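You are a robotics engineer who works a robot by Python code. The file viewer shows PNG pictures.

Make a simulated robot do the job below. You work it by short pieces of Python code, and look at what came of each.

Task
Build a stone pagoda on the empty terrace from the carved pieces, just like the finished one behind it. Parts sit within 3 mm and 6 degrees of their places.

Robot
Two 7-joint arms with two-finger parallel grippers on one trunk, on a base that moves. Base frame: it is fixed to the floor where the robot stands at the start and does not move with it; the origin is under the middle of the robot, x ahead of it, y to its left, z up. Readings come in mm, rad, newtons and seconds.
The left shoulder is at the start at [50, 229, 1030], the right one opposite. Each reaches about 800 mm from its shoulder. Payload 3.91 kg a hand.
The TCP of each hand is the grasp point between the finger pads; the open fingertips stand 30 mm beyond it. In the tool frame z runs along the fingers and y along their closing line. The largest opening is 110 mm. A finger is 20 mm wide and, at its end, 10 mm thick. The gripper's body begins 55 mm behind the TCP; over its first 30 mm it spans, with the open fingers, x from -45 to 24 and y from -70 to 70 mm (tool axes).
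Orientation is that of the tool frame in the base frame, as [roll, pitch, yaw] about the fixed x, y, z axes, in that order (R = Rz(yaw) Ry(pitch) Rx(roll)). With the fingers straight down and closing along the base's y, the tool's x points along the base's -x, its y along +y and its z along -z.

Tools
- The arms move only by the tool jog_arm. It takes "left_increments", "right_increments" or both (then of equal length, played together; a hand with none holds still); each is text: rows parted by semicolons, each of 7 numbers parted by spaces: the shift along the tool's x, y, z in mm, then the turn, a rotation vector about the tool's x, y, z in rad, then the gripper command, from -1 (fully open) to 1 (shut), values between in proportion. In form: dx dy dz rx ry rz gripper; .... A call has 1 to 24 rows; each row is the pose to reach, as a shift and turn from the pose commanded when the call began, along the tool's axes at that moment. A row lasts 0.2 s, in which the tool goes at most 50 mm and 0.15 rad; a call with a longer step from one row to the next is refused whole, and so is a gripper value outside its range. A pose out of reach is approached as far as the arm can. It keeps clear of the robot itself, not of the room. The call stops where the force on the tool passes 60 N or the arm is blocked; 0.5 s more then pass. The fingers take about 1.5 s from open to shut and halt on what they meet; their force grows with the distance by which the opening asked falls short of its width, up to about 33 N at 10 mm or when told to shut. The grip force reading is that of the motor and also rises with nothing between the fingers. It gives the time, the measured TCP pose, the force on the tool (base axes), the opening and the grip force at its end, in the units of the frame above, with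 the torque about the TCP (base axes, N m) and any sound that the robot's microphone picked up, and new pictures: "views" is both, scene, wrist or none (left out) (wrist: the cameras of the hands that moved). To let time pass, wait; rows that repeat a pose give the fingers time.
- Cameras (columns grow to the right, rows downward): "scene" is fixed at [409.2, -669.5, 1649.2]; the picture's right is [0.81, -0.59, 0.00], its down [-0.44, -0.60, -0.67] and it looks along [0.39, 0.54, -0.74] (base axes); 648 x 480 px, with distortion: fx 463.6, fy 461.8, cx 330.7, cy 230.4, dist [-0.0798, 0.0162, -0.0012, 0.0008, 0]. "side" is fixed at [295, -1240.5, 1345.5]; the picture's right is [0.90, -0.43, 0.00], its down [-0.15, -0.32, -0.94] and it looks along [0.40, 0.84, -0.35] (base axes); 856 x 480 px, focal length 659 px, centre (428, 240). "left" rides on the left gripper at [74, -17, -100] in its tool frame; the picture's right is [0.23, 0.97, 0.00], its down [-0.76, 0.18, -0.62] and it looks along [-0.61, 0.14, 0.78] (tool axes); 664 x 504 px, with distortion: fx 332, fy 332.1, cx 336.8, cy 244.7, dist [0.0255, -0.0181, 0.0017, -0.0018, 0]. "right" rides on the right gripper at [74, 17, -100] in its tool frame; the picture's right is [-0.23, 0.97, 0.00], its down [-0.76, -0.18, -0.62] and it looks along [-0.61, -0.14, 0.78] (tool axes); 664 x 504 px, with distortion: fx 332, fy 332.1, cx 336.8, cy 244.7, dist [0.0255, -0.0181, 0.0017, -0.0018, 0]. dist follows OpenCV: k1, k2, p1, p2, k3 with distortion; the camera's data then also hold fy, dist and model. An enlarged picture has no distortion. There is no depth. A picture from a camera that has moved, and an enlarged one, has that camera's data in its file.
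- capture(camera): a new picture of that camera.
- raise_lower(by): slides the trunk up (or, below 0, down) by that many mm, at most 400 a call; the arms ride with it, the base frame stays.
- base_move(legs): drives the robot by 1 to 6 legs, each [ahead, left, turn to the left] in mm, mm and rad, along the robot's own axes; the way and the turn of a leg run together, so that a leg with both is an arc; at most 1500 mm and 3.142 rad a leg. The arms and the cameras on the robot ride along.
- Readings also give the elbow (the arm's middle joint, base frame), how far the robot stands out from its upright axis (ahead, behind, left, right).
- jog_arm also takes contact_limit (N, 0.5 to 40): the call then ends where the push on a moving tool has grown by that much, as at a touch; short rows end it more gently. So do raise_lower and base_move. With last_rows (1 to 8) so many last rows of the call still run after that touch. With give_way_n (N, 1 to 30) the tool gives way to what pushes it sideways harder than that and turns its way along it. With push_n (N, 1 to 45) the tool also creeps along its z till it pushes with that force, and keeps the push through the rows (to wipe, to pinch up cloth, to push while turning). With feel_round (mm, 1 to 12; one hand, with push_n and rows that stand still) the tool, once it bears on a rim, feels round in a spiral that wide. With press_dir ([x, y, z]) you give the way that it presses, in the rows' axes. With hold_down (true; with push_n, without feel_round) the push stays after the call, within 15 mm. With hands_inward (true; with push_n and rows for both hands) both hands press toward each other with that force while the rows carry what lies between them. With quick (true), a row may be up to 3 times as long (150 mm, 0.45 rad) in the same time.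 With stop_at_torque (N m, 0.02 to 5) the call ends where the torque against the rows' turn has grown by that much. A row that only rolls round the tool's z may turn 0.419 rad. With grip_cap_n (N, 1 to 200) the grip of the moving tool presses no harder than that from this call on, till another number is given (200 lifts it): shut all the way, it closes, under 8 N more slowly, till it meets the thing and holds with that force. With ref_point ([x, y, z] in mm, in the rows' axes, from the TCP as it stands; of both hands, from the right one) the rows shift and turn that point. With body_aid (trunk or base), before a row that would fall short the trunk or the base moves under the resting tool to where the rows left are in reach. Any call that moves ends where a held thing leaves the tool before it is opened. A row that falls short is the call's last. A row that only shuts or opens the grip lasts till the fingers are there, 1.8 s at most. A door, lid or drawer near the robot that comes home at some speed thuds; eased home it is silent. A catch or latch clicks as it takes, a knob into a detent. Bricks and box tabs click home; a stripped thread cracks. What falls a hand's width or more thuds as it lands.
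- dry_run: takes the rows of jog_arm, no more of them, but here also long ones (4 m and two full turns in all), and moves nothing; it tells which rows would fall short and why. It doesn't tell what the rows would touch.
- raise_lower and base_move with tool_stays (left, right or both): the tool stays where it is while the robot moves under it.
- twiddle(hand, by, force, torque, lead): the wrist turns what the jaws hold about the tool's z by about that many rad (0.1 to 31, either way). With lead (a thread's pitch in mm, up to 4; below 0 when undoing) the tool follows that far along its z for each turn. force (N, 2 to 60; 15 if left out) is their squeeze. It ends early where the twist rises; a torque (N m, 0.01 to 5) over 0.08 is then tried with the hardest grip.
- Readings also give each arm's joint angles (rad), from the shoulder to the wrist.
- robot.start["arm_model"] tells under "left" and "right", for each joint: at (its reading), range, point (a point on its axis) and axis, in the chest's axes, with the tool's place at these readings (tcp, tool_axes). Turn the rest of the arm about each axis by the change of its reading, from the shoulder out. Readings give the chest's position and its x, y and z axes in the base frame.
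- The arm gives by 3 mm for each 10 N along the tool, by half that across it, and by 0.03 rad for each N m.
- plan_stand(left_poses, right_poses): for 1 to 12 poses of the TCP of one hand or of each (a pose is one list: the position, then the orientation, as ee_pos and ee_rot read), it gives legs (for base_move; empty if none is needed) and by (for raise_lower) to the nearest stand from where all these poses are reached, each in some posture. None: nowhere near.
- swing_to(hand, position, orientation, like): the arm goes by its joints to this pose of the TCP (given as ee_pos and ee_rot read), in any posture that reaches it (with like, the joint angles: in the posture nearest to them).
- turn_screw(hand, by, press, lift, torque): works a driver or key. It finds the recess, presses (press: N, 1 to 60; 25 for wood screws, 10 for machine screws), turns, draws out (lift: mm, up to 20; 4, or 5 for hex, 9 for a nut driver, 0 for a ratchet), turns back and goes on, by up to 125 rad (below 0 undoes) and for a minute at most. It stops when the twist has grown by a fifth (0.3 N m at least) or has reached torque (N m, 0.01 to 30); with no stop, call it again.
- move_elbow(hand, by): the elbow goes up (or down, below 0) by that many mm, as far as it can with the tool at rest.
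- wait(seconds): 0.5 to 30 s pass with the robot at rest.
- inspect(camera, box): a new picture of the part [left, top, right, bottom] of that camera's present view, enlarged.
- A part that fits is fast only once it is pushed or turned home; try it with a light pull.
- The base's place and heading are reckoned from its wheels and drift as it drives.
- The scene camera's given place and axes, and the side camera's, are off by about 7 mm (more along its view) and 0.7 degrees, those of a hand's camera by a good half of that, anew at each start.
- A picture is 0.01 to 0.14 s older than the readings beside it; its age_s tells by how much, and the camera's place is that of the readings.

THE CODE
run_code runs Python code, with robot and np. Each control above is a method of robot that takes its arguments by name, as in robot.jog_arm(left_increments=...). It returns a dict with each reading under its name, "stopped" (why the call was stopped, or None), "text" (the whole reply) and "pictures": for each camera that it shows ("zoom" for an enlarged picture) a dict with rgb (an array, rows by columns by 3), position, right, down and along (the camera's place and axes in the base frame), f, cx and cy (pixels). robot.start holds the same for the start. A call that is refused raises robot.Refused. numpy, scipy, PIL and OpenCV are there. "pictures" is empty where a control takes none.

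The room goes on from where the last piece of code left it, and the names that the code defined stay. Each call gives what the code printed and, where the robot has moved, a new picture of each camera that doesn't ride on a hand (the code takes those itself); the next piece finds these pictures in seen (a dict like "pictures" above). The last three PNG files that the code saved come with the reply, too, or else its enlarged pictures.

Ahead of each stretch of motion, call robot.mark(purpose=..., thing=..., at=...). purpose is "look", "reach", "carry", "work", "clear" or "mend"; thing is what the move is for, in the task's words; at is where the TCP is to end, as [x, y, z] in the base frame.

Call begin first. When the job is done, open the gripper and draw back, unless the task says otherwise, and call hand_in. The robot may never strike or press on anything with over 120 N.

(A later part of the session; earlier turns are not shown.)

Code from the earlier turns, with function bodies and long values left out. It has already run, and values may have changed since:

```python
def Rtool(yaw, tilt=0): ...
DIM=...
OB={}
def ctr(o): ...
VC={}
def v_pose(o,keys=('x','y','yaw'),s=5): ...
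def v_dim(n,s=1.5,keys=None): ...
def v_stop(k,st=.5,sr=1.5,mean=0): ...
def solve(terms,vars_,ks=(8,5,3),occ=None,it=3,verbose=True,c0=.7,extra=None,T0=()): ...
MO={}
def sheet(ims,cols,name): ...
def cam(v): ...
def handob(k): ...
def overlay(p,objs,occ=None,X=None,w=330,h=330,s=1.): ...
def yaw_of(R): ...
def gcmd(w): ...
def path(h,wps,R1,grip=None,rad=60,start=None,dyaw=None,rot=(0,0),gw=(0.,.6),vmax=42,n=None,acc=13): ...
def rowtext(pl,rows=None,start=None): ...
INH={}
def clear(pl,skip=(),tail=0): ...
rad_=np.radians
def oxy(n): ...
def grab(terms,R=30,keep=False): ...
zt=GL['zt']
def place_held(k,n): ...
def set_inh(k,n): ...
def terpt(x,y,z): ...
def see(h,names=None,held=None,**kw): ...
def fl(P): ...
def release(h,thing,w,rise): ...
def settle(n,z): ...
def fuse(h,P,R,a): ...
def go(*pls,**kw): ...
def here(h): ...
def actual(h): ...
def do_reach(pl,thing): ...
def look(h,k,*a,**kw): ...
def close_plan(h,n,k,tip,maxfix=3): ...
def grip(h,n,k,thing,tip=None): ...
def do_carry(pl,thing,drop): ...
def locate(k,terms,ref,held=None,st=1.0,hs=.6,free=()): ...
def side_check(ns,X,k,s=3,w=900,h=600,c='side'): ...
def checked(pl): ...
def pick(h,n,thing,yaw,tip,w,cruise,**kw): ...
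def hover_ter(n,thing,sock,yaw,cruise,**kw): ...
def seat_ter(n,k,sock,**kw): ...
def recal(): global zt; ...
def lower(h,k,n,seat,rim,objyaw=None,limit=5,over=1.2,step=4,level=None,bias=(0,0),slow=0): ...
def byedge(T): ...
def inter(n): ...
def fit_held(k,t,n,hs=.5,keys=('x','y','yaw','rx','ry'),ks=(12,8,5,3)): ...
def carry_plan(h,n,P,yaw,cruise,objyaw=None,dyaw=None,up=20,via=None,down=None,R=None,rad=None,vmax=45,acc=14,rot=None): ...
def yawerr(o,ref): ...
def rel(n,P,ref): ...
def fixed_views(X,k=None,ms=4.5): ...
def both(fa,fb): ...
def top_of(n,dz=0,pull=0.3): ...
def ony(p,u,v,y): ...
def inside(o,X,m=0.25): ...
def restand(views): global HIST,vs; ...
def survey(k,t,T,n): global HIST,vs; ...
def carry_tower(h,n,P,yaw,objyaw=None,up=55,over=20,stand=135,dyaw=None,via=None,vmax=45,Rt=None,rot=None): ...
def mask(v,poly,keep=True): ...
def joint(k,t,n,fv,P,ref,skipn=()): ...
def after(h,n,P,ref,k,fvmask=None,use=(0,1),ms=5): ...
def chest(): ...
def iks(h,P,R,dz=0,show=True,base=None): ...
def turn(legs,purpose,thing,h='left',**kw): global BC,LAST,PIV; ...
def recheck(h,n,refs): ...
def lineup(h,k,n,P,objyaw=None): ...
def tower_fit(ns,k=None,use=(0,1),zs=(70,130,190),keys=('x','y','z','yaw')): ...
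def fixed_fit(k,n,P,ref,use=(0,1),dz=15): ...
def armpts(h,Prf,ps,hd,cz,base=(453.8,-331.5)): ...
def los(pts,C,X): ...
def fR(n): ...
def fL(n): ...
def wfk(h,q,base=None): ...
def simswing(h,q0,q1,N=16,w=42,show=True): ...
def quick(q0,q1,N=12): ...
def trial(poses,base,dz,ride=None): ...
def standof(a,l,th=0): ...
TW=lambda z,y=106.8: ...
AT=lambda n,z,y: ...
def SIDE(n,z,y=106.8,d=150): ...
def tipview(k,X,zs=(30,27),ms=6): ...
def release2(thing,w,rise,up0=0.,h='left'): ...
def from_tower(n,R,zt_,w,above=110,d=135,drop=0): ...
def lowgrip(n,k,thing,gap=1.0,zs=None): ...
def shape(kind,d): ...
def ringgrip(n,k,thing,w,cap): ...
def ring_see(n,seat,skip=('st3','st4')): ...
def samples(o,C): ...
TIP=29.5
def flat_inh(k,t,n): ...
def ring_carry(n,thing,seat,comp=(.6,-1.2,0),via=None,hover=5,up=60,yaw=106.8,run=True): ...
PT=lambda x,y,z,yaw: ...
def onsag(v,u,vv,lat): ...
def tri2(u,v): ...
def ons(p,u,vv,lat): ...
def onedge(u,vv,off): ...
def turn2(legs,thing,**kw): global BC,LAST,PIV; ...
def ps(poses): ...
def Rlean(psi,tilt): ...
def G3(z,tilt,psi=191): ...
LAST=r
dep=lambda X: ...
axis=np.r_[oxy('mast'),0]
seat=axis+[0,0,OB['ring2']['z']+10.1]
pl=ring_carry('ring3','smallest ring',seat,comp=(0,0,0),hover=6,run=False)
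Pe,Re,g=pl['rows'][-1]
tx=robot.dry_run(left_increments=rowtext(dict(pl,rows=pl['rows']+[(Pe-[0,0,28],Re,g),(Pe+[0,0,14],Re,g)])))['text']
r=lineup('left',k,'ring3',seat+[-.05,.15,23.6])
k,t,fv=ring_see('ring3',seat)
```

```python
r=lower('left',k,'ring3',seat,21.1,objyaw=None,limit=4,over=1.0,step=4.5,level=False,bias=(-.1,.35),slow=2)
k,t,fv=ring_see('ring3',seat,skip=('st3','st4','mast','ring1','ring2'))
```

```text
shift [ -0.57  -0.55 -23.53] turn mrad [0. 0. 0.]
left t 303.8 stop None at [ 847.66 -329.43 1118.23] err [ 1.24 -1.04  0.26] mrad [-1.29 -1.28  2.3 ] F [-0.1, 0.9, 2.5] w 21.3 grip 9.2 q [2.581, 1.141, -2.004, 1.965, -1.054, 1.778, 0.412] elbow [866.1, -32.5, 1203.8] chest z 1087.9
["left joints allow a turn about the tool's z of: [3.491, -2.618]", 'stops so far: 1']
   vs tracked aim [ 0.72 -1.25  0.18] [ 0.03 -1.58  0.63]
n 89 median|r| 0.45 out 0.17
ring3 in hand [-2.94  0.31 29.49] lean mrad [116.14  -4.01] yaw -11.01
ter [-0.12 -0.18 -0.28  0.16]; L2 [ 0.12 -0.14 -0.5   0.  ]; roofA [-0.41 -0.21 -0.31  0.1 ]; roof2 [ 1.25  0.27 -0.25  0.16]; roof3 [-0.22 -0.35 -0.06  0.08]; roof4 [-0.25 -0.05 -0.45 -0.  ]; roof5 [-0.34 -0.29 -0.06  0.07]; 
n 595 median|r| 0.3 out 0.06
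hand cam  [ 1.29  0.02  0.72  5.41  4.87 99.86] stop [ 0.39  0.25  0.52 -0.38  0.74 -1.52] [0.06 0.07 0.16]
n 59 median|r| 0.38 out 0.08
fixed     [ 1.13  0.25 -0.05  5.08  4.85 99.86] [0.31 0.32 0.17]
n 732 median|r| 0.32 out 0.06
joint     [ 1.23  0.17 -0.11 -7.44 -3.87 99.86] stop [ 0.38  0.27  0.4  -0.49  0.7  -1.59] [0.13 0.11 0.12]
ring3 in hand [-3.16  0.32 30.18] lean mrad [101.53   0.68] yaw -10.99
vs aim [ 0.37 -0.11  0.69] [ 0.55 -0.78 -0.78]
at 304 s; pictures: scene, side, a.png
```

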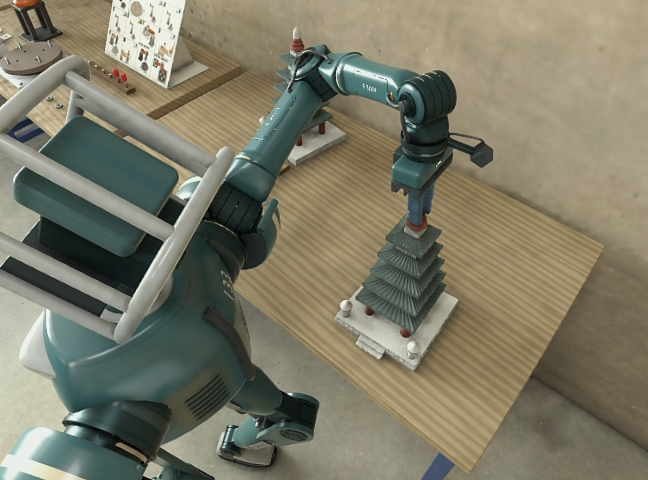

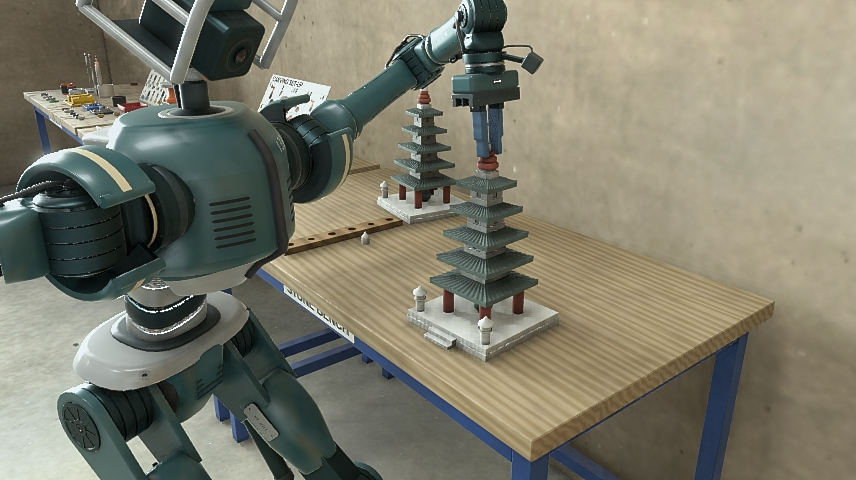

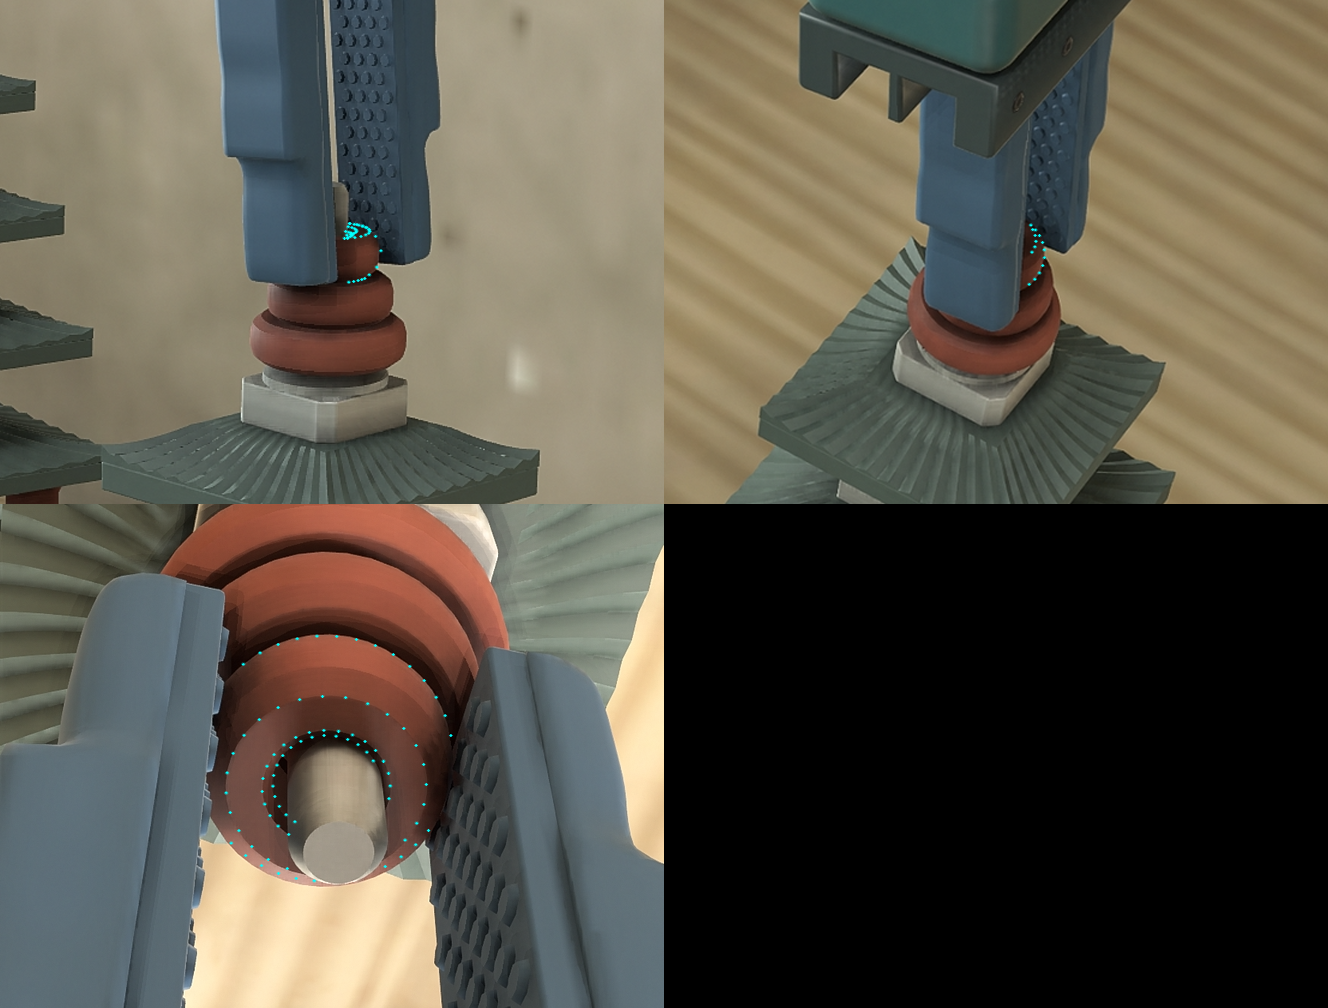

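```python
r=release2('smallest ring',38,38,.8); settle('ring3',zt+307.45); OB['ring3']['yaw']=0.
c0=np.array(LAST['chest position'][:2]); h1=LAST['robot x, y, heading'][2]
f=[AT('fin',110,135),AT('fin',31,135),AT('fin',100,135),PT(850,-10,200,130),PT(860,-200,375,115),TW(385,112),TW(345,112),TW(385,112)]
for dh in (20,26,30): print(dh,trial(f,np.array([*c0,h1+rad_(dh)]),0)[:200])
```

```text
left t 305.6 stop None at [ 846.67 -327.98 1156.44] err [-0.27  0.2   0.38] mrad [-0.65 -2.81 -2.26] F [0.2, -0.4, 0.0] w 38.2 grip 0.1 q [2.609, 1.087, -1.953, 1.868, -1.004, 1.855, 0.398] elbow [861.2, -37.8, 1221.9] chest z 1086.8
["left joints allow a turn about the tool's z of: [3.491, -2.618]", 'stops so far: 1']
   vs tracked aim [-0.27  0.2   0.38] [-0.65 -2.81 -2.26]
20 every row is in reach
26 every row is in reach
30 every row is in reach
at 306 s; pictures: scene, side
```

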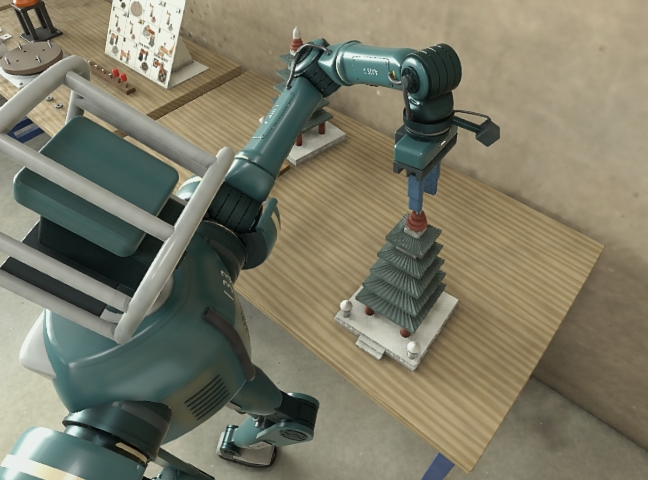

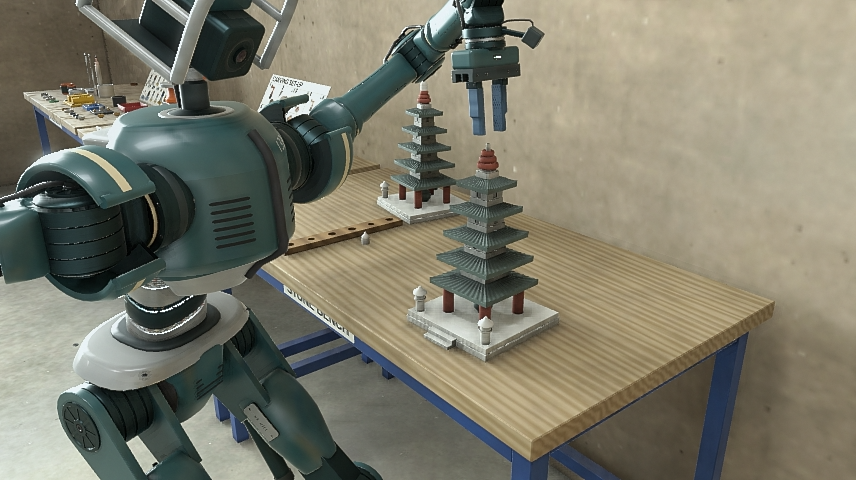

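```python
robot.mark(purpose='reach',thing='finial',at=fl(np.r_[oxy('fin'),zt+31]))
r=turn2([[0,0,.454]],'finial'); assert not r['stopped']
kl,tl=see('left'); print([x[0]['name'] for x in tl]); 
try: restand([(kl,tl)])
except Exception as e: print('restand',e)
V=tower_fit(['roof5','mast','ring1','ring2','ring3'],None,zs=(300,),keys=('x','y','z'))
fv=fixed_views(ctr(OB['fin']),None,6); zm=fixed_views(np.array([MO['fin']['x'],MO['fin']['y'],MO['fin']['z']-10]),None,6)
sheet([overlay(cam(v),[OB[n] for n in ['mast','ring1','ring2','ring3']],v['occ'],terpt(0,0,300),664,504,2) for v in V]+[overlay(cam(v),[OB['fin']],v['occ'],ctr(OB['fin']),664,504,4) for v in fv],2,'a.png')
```

```text
t: 307.4
left_ee_pos: [840.9, -123.6, 1156.7]
left_ee_rot: [-3.141, -0.11, -0.834]
left_contact_force: [0.5, 0.1, -0.3]
left_wrist_torque: [0.01, 0.02, 0.01]
left_gripper_width: 38.2
left_finger_force: 0.1
left_joint angles: [2.609, 1.087, -1.953, 1.869, -1.004, 1.855, 0.398]
left_elbow: [725.0, 146.9, 1223.8]
right_ee_pos: [346.9, -806.4, 998.3]
right_ee_rot: [3.137, 0.002, 2.245]
right_contact_force: [0.0, -0.7, 0.1]
right_wrist_torque: [0.0, -0.06, 0.01]
right_gripper_width: 63.4
right_finger_force: 0.0
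right_joint angles: [1.546, 2.094, -1.203, 2.061, -1.389, 1.868, -2.683]
right_elbow: [93.8, -665.4, 1096.6]
trunk travel left (down, up): [-307.0, 196.0]
robot x, y, heading: [393.8, -246.1, -0.43]
stands out: [443.0, 295.0, 563.0, 588.0]
chest position: [390.4, -245.2, 1086.8]
chest axes: [[0.9066, -0.4219, 0.0], [0.4219, 0.9066, 0.0001], [-0.0001, -0.0001, 1.0]]
stops so far: 1
['ter', 'L1', 'fin', 'roofA', 'roof2', 'roof3', 'roof4']
ter [ 0.11 -2.28 -0.06  0.05]; L1 [-0.2  -1.94 -0.1   0.  ]; fin [-1.15  0.96 -0.11  0.  ]; roofA [-0.06 -1.72 -0.01  0.12]; roof2 [-0.15 -1.72 -0.06  0.11]; roof3 [-0.13 -1.51 -0.07  0.2 ]; roof4 [ 0.02 -1.4  -0.03  0.08]; 
n 276 median|r| 0.44 out 0.11
n 315 median|r| 0.47 out 0.1
L110 ter 41 0.97 0.24 | L110 L1 78 0.17 0.03 | L110 fin 48 0.67 0.25 | L110 roofA 45 0.56 0.0 | L110 roof2 41 0.42 0.02 | L110 roof3 35 0.61 0.2 | L110 roof4 27 1.0 0.3 | 
BC [-1.71  3.55  0.42  1.83  0.31  5.78] [0.74 0.86 0.28 0.38 0.37 1.03] [array([0.  , 0.01, 0.81, 1.03, 0.21, 0.04])]
n 864 median|r| 0.43 out 0.11
   roof5 [ -0.48  -0.33 255.67   0.     0.    -0.37]
   mast [  0.03  -0.63 272.75   0.     0.    -3.47]
   ring1 [   0.03   -0.74  287.44    0.      0.   -292.58]
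   ring2 [  -0.08   -0.75  297.33    0.      0.   -292.58]
   ring3 [   0.14   -0.71  307.5     0.      0.   -292.58]
at 307 s; pictures: scene, side, a.png
```

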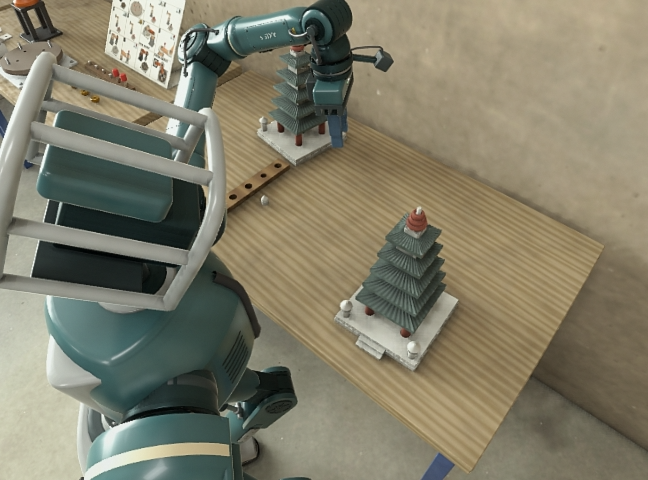

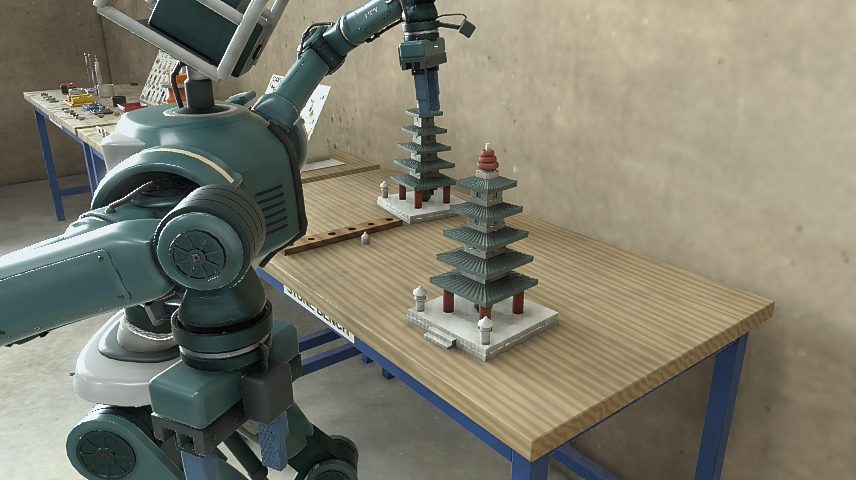

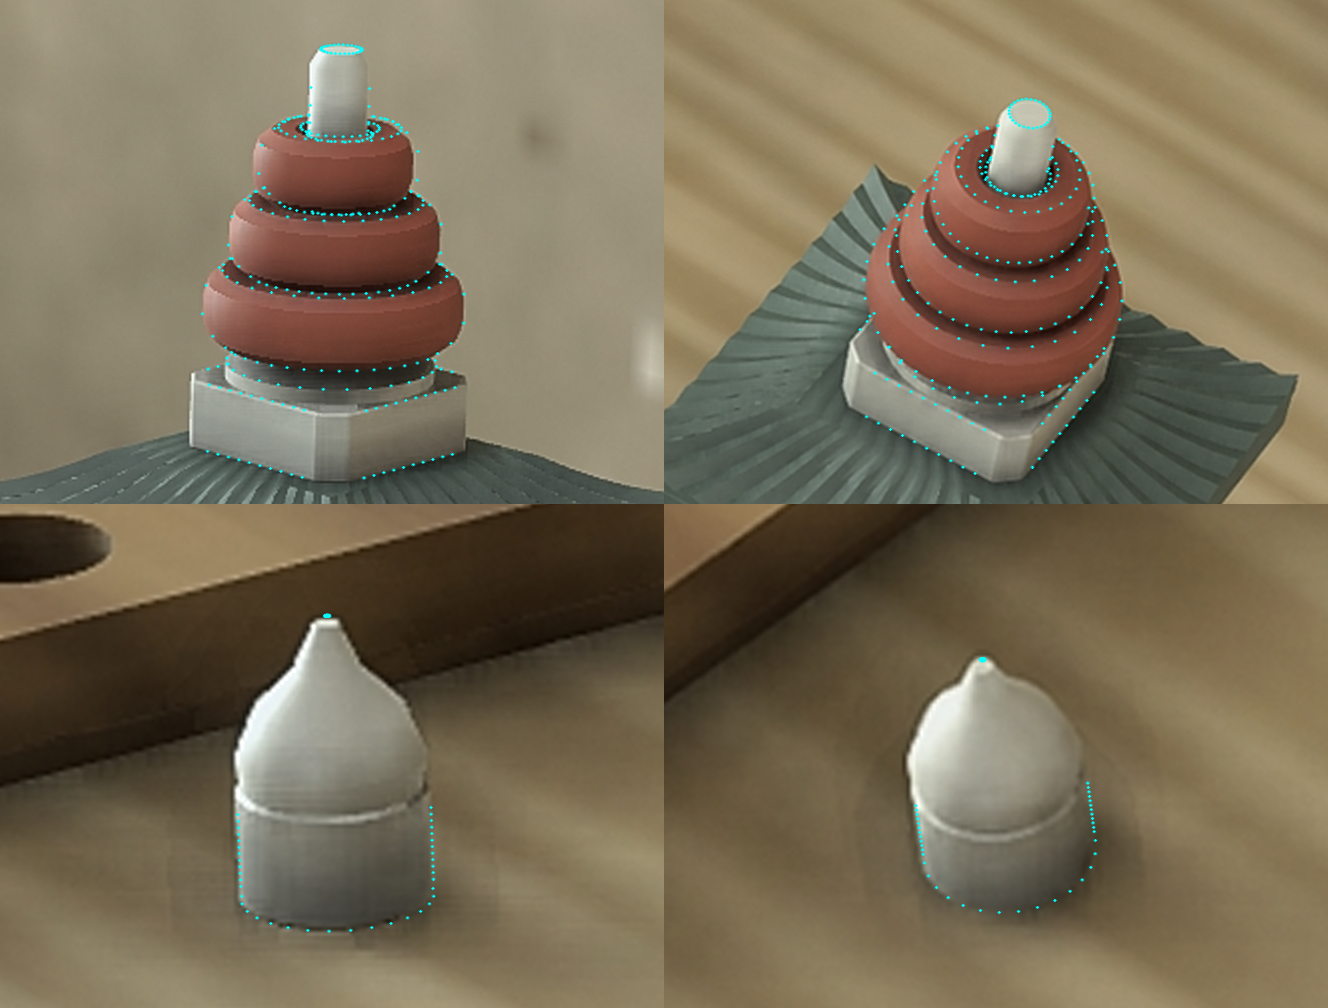

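```python
_shape5=shape
DIM['fin'].update(r3=1.15,H=29.2,rd=9.5,zd=15.,zg=11.3)
def shape(kind,d):
    if kind!='fin': return _shape5(kind,d)
    E=[('sil',d['r'],.5,d['r'],10),('circ',d['r'],0,0,0),('circ',d['r3'],d['H'],0,0),('circ',d['r'],d['zg'],0,0)]
    S=[('rev',[(d['r']-.1,0),(d['r']-.1,d['zg']-.1)]),('rev',[(d['r']-1,d['zg']),(d['rd'],14.5),(d['rd']-.3,17),(7,21.5),(3.2,25),(d['r3'],d['H']-.1)])]
    return E,S
S=here('left'); R=Rtool(rad_(135)); tgt=np.r_[oxy('fin'),zt+TIP+6]
pl=path('left',[np.array([835,20,zt+210.]),tgt+[0,0,85],tgt],R,grip=gcmd(38),start=S,rad=[(80,80),(70,50)],rot=(0,80)); clear(pl); checked(pl)
r=do_reach(pl,'finial'); assert not r['stopped']
k,t=see('left'); T=grab(t); survey(k,t,T,'fin')
o=OB['fin']; tu=[x for x in t if x[0]['name']=='fin']; fv=fixed_views(ctr(o),k,6)
TU,sd=solve(tu+[(v,o) for v in fv],v_pose(o,('x','y'),1)+v_stop(k,1.2,1.2)+v_dim('fin',.4,('r','r3','H','zg')),ks=(10,8,5,3),it=2); print(DIM['fin'],VC[k]); set_inh(k,'fin')
sheet([overlay(cam(v),[o],v['occ'],ctr(o),664,504,3) for v in fv]+[overlay(cam(v),[o],v['occ']) for v,_ in tu],2,'a.png')
```

```text
left 14 rows; near: {'fing-table': (5.5, 13), 'fing-fin': (9.8, 12), 'fing-rack': (19.8, 13)}
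left t 310.7 stop None at [792.03 134.06 815.18] err [-1.77  1.13 -1.34] mrad [-0.01  0.73 -0.82] F [-0.7, 0.3, -0.3] w 38.2 grip 0.2 q [1.845, 2.114, -2.021, 2.117, -1.801, 1.463, -0.309] elbow [525.3, 250.5, 1042.0] chest z 1088.8
["left joints allow a turn about the tool's z of: [2.618, -3.491]", 'stops so far: 1']
   vs tracked aim [-1.77  1.13 -1.34] [-0.01  0.73 -0.82]
fin [-2.03  1.88  0.58  0.  ]; 
n 82 median|r| 0.67 out 0.16
stop [ 1.38 -1.32 -0.77 -0.45 -0.26 -0.  ]
{(0, '+y'): (12, -0.7), (0, '-y'): (12, 0.7), (1, '+x'): (7, 1.4), (1, '-y'): (6, 0.9), (2, '+x'): (7, -1.2), (2, '+y'): (7, 0.1), (2, '-x'): (7, -0.2), (2, '-y'): (7, -1.5), (3, '+x'): (7, 0.8), (3, '-y'): (7, 0.1)}
fin in hand [-0.74 -0.85 34.05] lean mrad [ 0.99 -0.01] yaw -44.92
n 136 median|r| 0.14 out 0.04
{'r': np.float64(9.618182374914246), 'r3': np.float64(1.221200948395781), 'H': np.float64(28.832976212062565), 'rd': 9.5, 'zd': 15.0, 'zg': np.float64(11.203513845114987)} [ 2.18 -1.35 -0.51 -0.47  0.04 -0.  ]
fin in hand [-1.12 -0.76 34.32] lean mrad [0.79 0.22] yaw -44.92
at 311 s; pictures: scene, side, a.png
```

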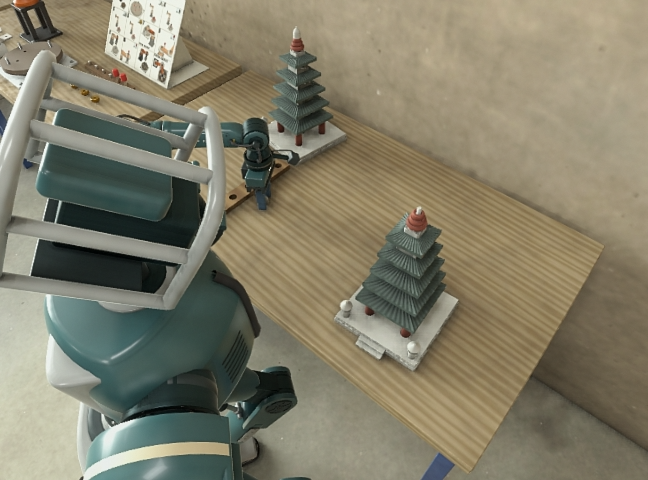

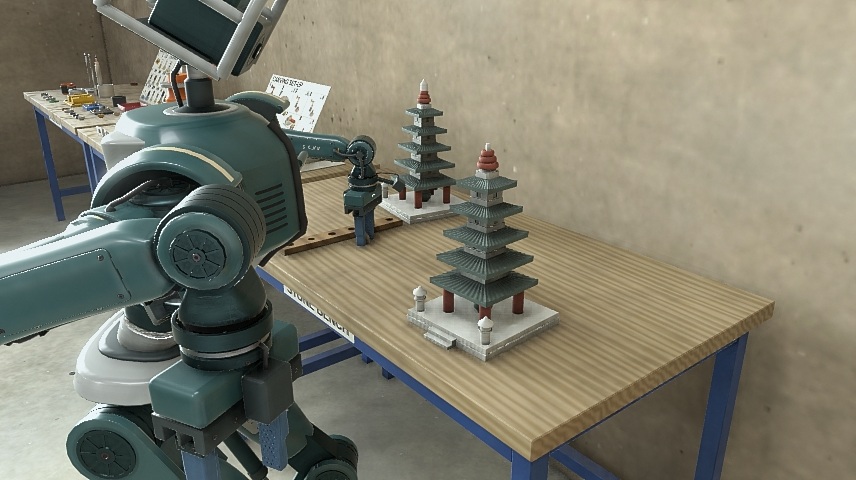

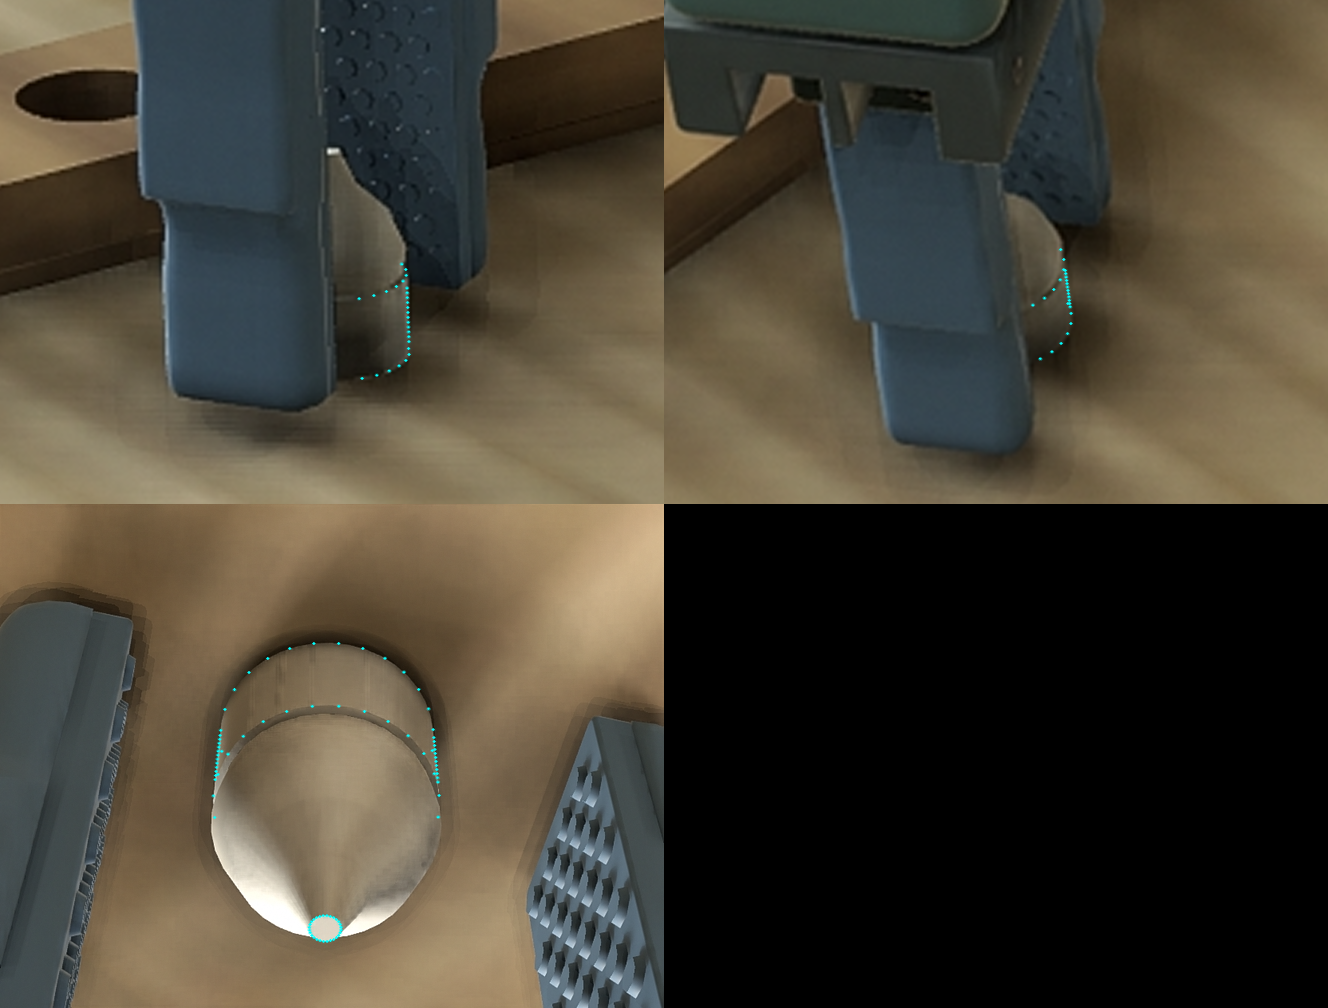

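```python
p,Q=INH['fin']; INH['fin']=(p-[0,.3,0],Q)
r=lowgrip('fin',k,'finial',gap=1.5)
p,Q=INH['fin']; INH['fin']=(p+[0,.3,0],Q)
k,t=see('left',held='fin'); fit_held(k,t,'fin',keys=('x','y')); o=OB['fin']
axis=np.r_[oxy('mast'),0]; seat=axis+[0,0,OB['ring3']['z']+10.1]; print(seat-terpt(0,0,0))
sheet([overlay(cam(v),[o],v['occ']) for v,_ in t if v['name']=='fin'],1,'a.png')
try: pl=ring_carry('fin','finial',seat,comp=(.3,-1.0,0),hover=5.5,yaw=110,run=False)
except AssertionError as e: print(e)
```

```text
line-up [-1.12 -1.06  3.32] 0
left t 313.1 stop None at [793.32 135.07 812.08] err [ 0.45  0.04 -0.45] mrad [-1.42 -1.04 -2.41] F [0.2, 0.8, 0.8] w 18.4 grip 9.7 q [1.864, 2.119, -2.039, 2.108, -1.81, 1.463, -0.323] elbow [524.1, 251.0, 1035.3] chest z 1088.4
["left joints allow a turn about the tool's z of: [2.618, -3.491]", 'stops so far: 1']
   vs tracked aim [ 0.45  0.04 -0.45] [-1.42 -1.04 -2.41]
n 48 median|r| 0.09 out 0.02
fin in hand [ 0.1   0.64 31.02] lean mrad [0.79 0.22] yaw -44.92
[  0.03  -0.63 317.6 ]
left 19 rows; near: {'held-table': (7.7, 0), 'held-mast': (8.0, 18), 'fing-table': (8.7, 0), 'fing-mast': (8.8, 18), 'held-ring3': (17.7, 18), 'fing-ring3': (18.7, 18), 'fing-rack': (24.2, 0), 'held-ring2': (27.9, 18), 'fing-ring2': (28.9, 18), 'held-rack': (34.6, 0), 'held-ring1': (38.1, 18), 'fing-ring1': (38.7, 18)}
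[2, 5, 8, 12, 33, 40, 40, 40, 40, 40, 40, 40, 40, 40, 40, 40, 40, 37, 27, 16, 6]
at 313 s; pictures: scene, side, a.png
```

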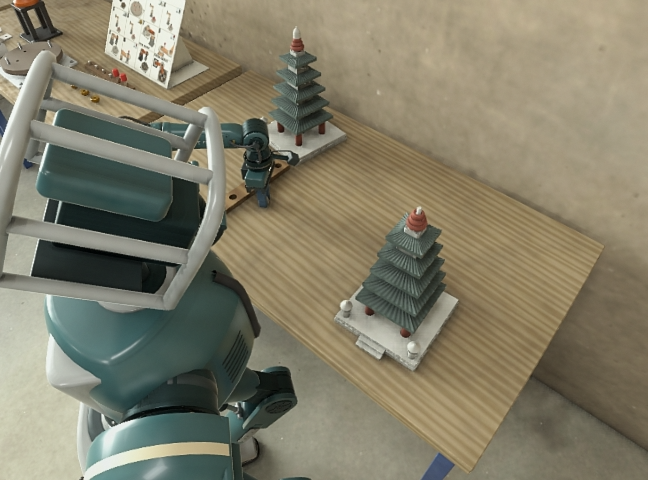

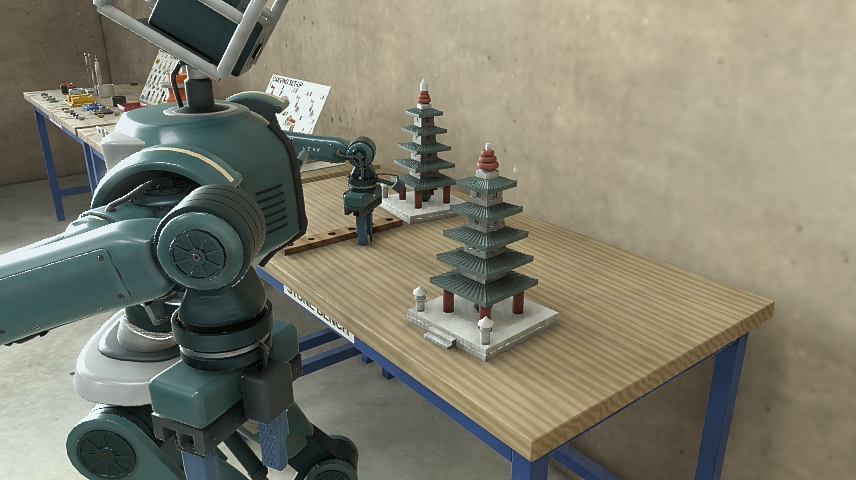

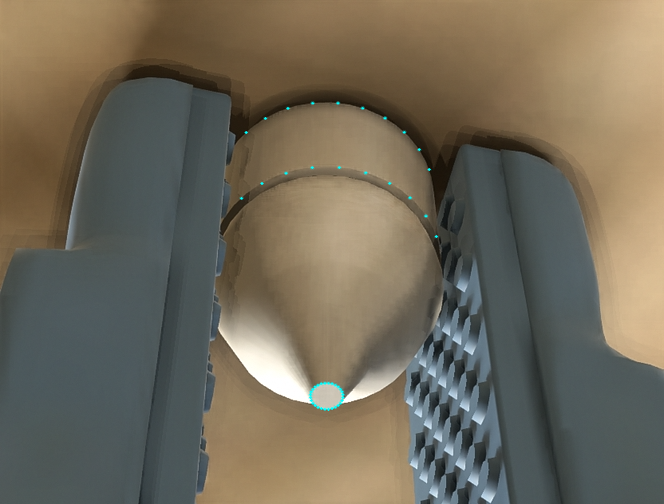

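```python
ok=[]
for d in [(0,0,0),(15,0,0),(-15,0,0),(0,0,15),(0,0,-15)]:
    N=len(pl['rows']); rows=[(P+np.array(d)*np.sin(np.pi*np.clip((i-3)/(N-7),0,1)),R,g) for i,(P,R,g) in enumerate(pl['rows'])]; Pe,Re,g=rows[-1]
    tx=robot.dry_run(left_increments=rowtext(dict(pl,rows=rows+[(Pe-[0,0,18],Re,g),(Pe+[0,0,28],Re,g)])))['text']; print(d,tx[:200]); ok.append(tx.startswith('every'))
if all(ok):
    r=do_carry(pl,'finial',16.5); assert not r['stopped']
    k,t,fv=ring_see('fin',seat)
```

```text
(0, 0, 0) every row is in reach
(15, 0, 0) every row is in reach
(-15, 0, 0) every row is in reach
(0, 0, 15) every row is in reach
(0, 0, -15) every row is in reach
left t 317.8 stop None at [ 847.6  -328.43 1145.32] err [ 0.41  0.91 -0.85] mrad [ 4.13 -0.78  1.51] F [0.7, -0.1, -0.3] w 18.4 grip 9.9 q [2.215, 0.45, -1.709, 1.424, -1.018, 1.801, 0.209] elbow [792.9, -44.4, 1257.6] chest z 1087.2
["left joints allow a turn about the tool's z of: [3.316, -3.142]", 'stops so far: 1']
   vs tracked aim [ 0.41  0.91 -0.85] [ 4.13 -0.78  1.51]
n 46 median|r| 0.13 out 0.04
fin in hand [ 0.15  0.62 30.98] lean mrad [2.19 0.57] yaw -44.92
ter [0.1  1.2  0.22 0.2 ]; mast [-0.1   1.52  0.01 -0.23]; ring1 [-0.01  1.82 -0.69  0.  ]; ring2 [-0.12  1.63 -0.42  0.  ]; ring3 [-0.57  1.35  0.23  0.  ]; roofA [-0.19  1.33 -0.2   0.09]; roof2 [-0.08  1.19 -0.1   0.03]; roof3 [0.12 1.01 0.   0.04]; roof4 [ 0.29  0.78 -0.11 -0.01]; roof5 [0.28 0.1  0.31 0.08]; 
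n 576 median|r| 0.66 out 0.23
hand cam  [  -0.46   -0.5    15.86    5.15   -0.87 -432.52] stop [-0.03 -1.11 -0.32 -0.43 -0.3  -0.69] [0.06 0.07 0.15]
n 51 median|r| 0.23 out 0.14
fixed     [   0.44   -0.53   17.52    4.87   -0.78 -432.52] [0.25 0.32 0.17]
n 675 median|r| 0.42 out 0.12
joint     [   0.18   -1.05   17.6    -1.72    7.16 -432.52] stop [ 0.03 -1.5  -0.08  0.47 -0.24 -1.12] [0.11 0.14 0.13]
fin in hand [ 0.52  0.13 29.48] lean mrad [-2.37 -9.59] yaw -44.9
vs aim [-0.89 -0.24 -0.22] [ 3.38 -0.74  1.59]
at 318 s; pictures: scene, side, a.png
```

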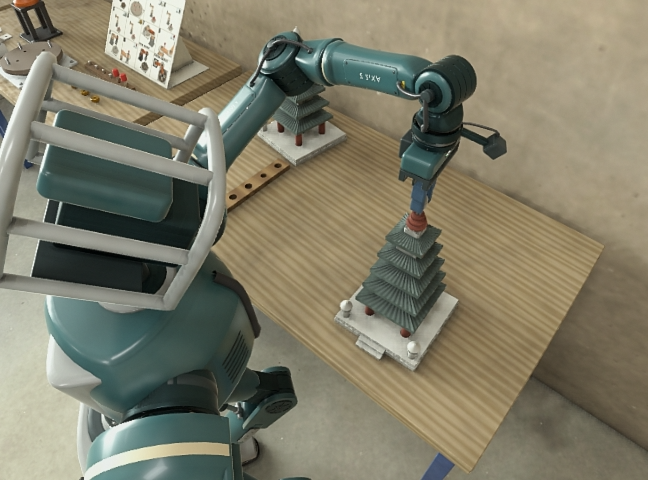

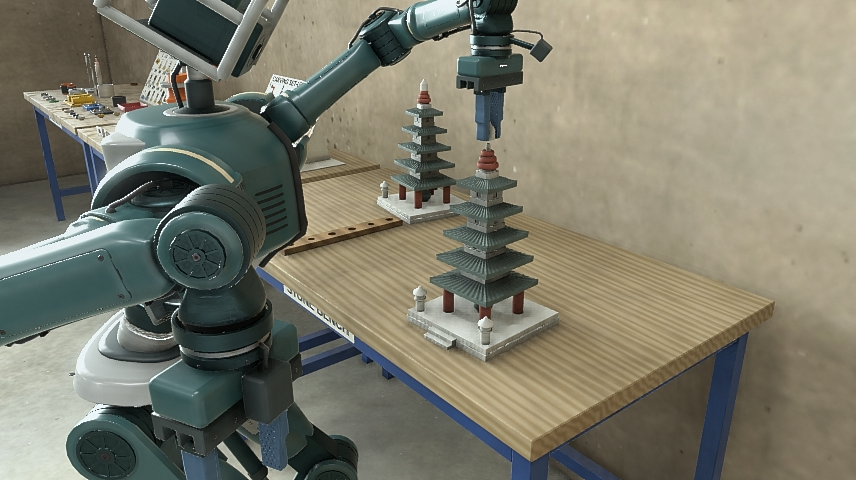

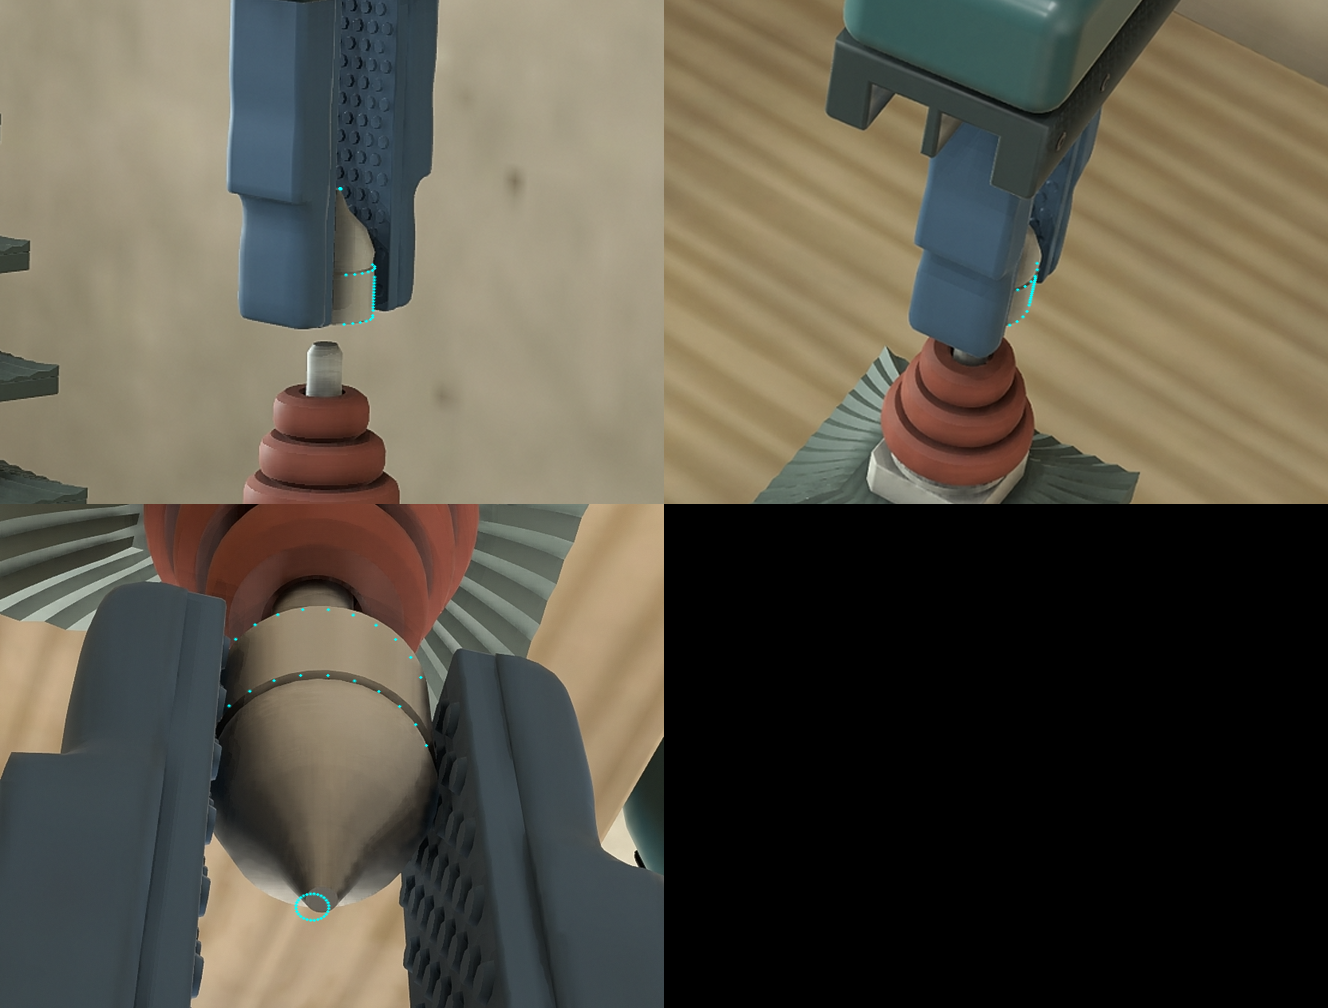

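```python
o=OB['fin']; stat=[x for x in t if x[0]['name'] not in('fin','st3','st4')]; tu=[x for x in t if x[0]['name']=='fin']
TT,sd=solve(stat,v_stop(k,1.5,2),ks=(8,5,3)); print(VC[k])
TU,sd=solve([(v,o) for v in fv]+tu+stat,v_pose(o,('x','y','z'),1.5)+[(o,a,0.,.006,lambda v,oo:oo is o) for a in('rx','ry')]+v_stop(k,.9,1.2),ks=(12,8,5,3)); print('joint',rel('fin',seat,0),VC[k],sd[:3]); set_inh(k,'fin')
m=OB['mast']; sheet([overlay(cam(v),[o,m,OB['ring3']],v['occ'],terpt(0,0,332),664,504,3) for v in fv]+[overlay(cam(v),[o,m,OB['ring3'],OB['ring2']],v['occ']) for v,_ in tu],2,'a.png')
```

```text
n 597 median|r| 0.41 out 0.12
[-0.01 -1.55 -0.06  0.68 -0.39 -1.35]
n 704 median|r| 0.42 out 0.12
joint [  -0.07   -1.49   17.59   10.42    4.3  -432.52] [ 0.02 -1.59  0.11  0.77 -0.24 -1.08] [0.08 0.08 0.15]
fin in hand [ 0.77  0.49 29.67] lean mrad [ 7.77 -2.82] yaw -44.9
at 318 s; pictures: a.png
```

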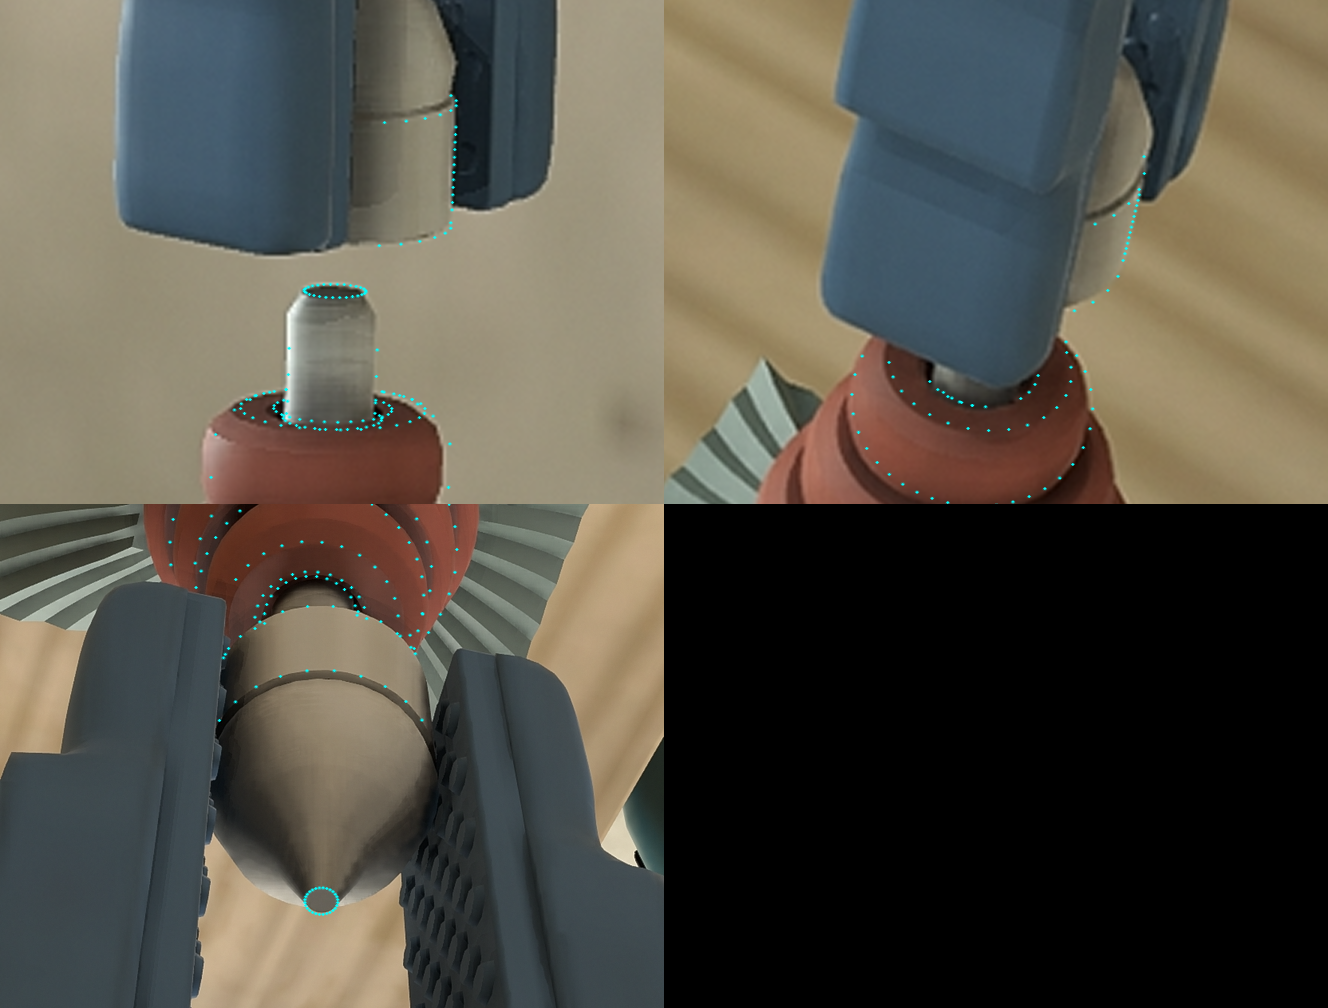

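```python
def fin_see(skip=('fin','st3','st4')):
    k,t=see('left',held='fin'); o=OB['fin']; stat=[x for x in t if x[0]['name'] not in skip]; tu=[x for x in t if x[0]['name']=='fin']
    Ts=grab(stat,R=20); solve([],v_stop(k,1.2,1.5),ks=(3,),T0=Ts,it=4,c0=2,verbose=False); solve(stat,v_stop(k,1.5,2),ks=(8,5,3)); place_held(k,'fin'); print('hand cam',rel('fin',seat,0))
    fv=fixed_views(ctr(o),k,6)
    for v in fv: v['occ']=list(OB.values())+[handob(k)]
    TU,sd=solve([(v,o) for v in fv]+tu+stat,v_pose(o,('x','y','z'),1.5)+[(o,a,0.,.006,lambda v,oo:oo is o) for a in('rx','ry')]+v_stop(k,.9,1.2),ks=(10,6,4,3)); print('joint',rel('fin',seat,0),VC[k],sd[:3]); set_inh(k,'fin')
    sheet([overlay(cam(v),[o,m],v['occ'],terpt(0,0,328),664,504,3) for v in fv]+[overlay(cam(v),[o,m],v['occ']) for v,_ in tu],2,'a.png'); return k,t
r=lineup('left',k,'fin',seat+[-.1,0,13.6])
k,t=fin_see()
```

```text
shift [-0.03  1.49 -3.99]
left t 318.4 stop None at [ 847.6  -328.52 1141.12] err [ 1.21 -0.62 -0.77] mrad [-1.73 -0.16 -0.57] F [0.3, 0.0, 0.2] w 18.4 grip 9.7 q [2.208, 0.456, -1.71, 1.436, -1.023, 1.792, 0.209] elbow [792.3, -50.9, 1254.0] chest z 1087.2
["left joints allow a turn about the tool's z of: [3.316, -3.142]", 'stops so far: 1']
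   vs tracked aim [ 0.32 -0.94 -0.8 ] [ 1.95 -0.89  1.06]
ter [-0.47  0.74  0.78  0.1 ]; mast [-0.77  1.23  0.11 -0.23]; ring1 [-0.79  1.29  0.06  0.  ]; ring2 [-1.1   1.4  -0.64  0.  ]; ring3 [-1.52  1.05  0.28  0.  ]; roofA [-0.73  0.68  0.21  0.01]; roof2 [ 1.68  1.53 -0.17  0.41]; roof3 [-0.46  0.43  0.52  0.02]; roof4 [-0.39  0.17  0.64 -0.05]; roof5 [-0.83  0.82  1.17  0.04]; 
n 581 median|r| 0.46 out 0.12
hand cam [   1.16   -0.96   12.5     9.87    3.6  -433.5 ]
n 681 median|r| 0.45 out 0.13
joint [   1.19   -1.     12.67   10.71    2.62 -433.5 ] [ 0.82 -1.01 -0.9   0.92  0.48 -0.55] [0.08 0.09 0.15]
fin in hand [ 0.76  0.47 29.69] lean mrad [ 8.04 -1.61] yaw -44.91
at 318 s; pictures: scene, side, a.png
```

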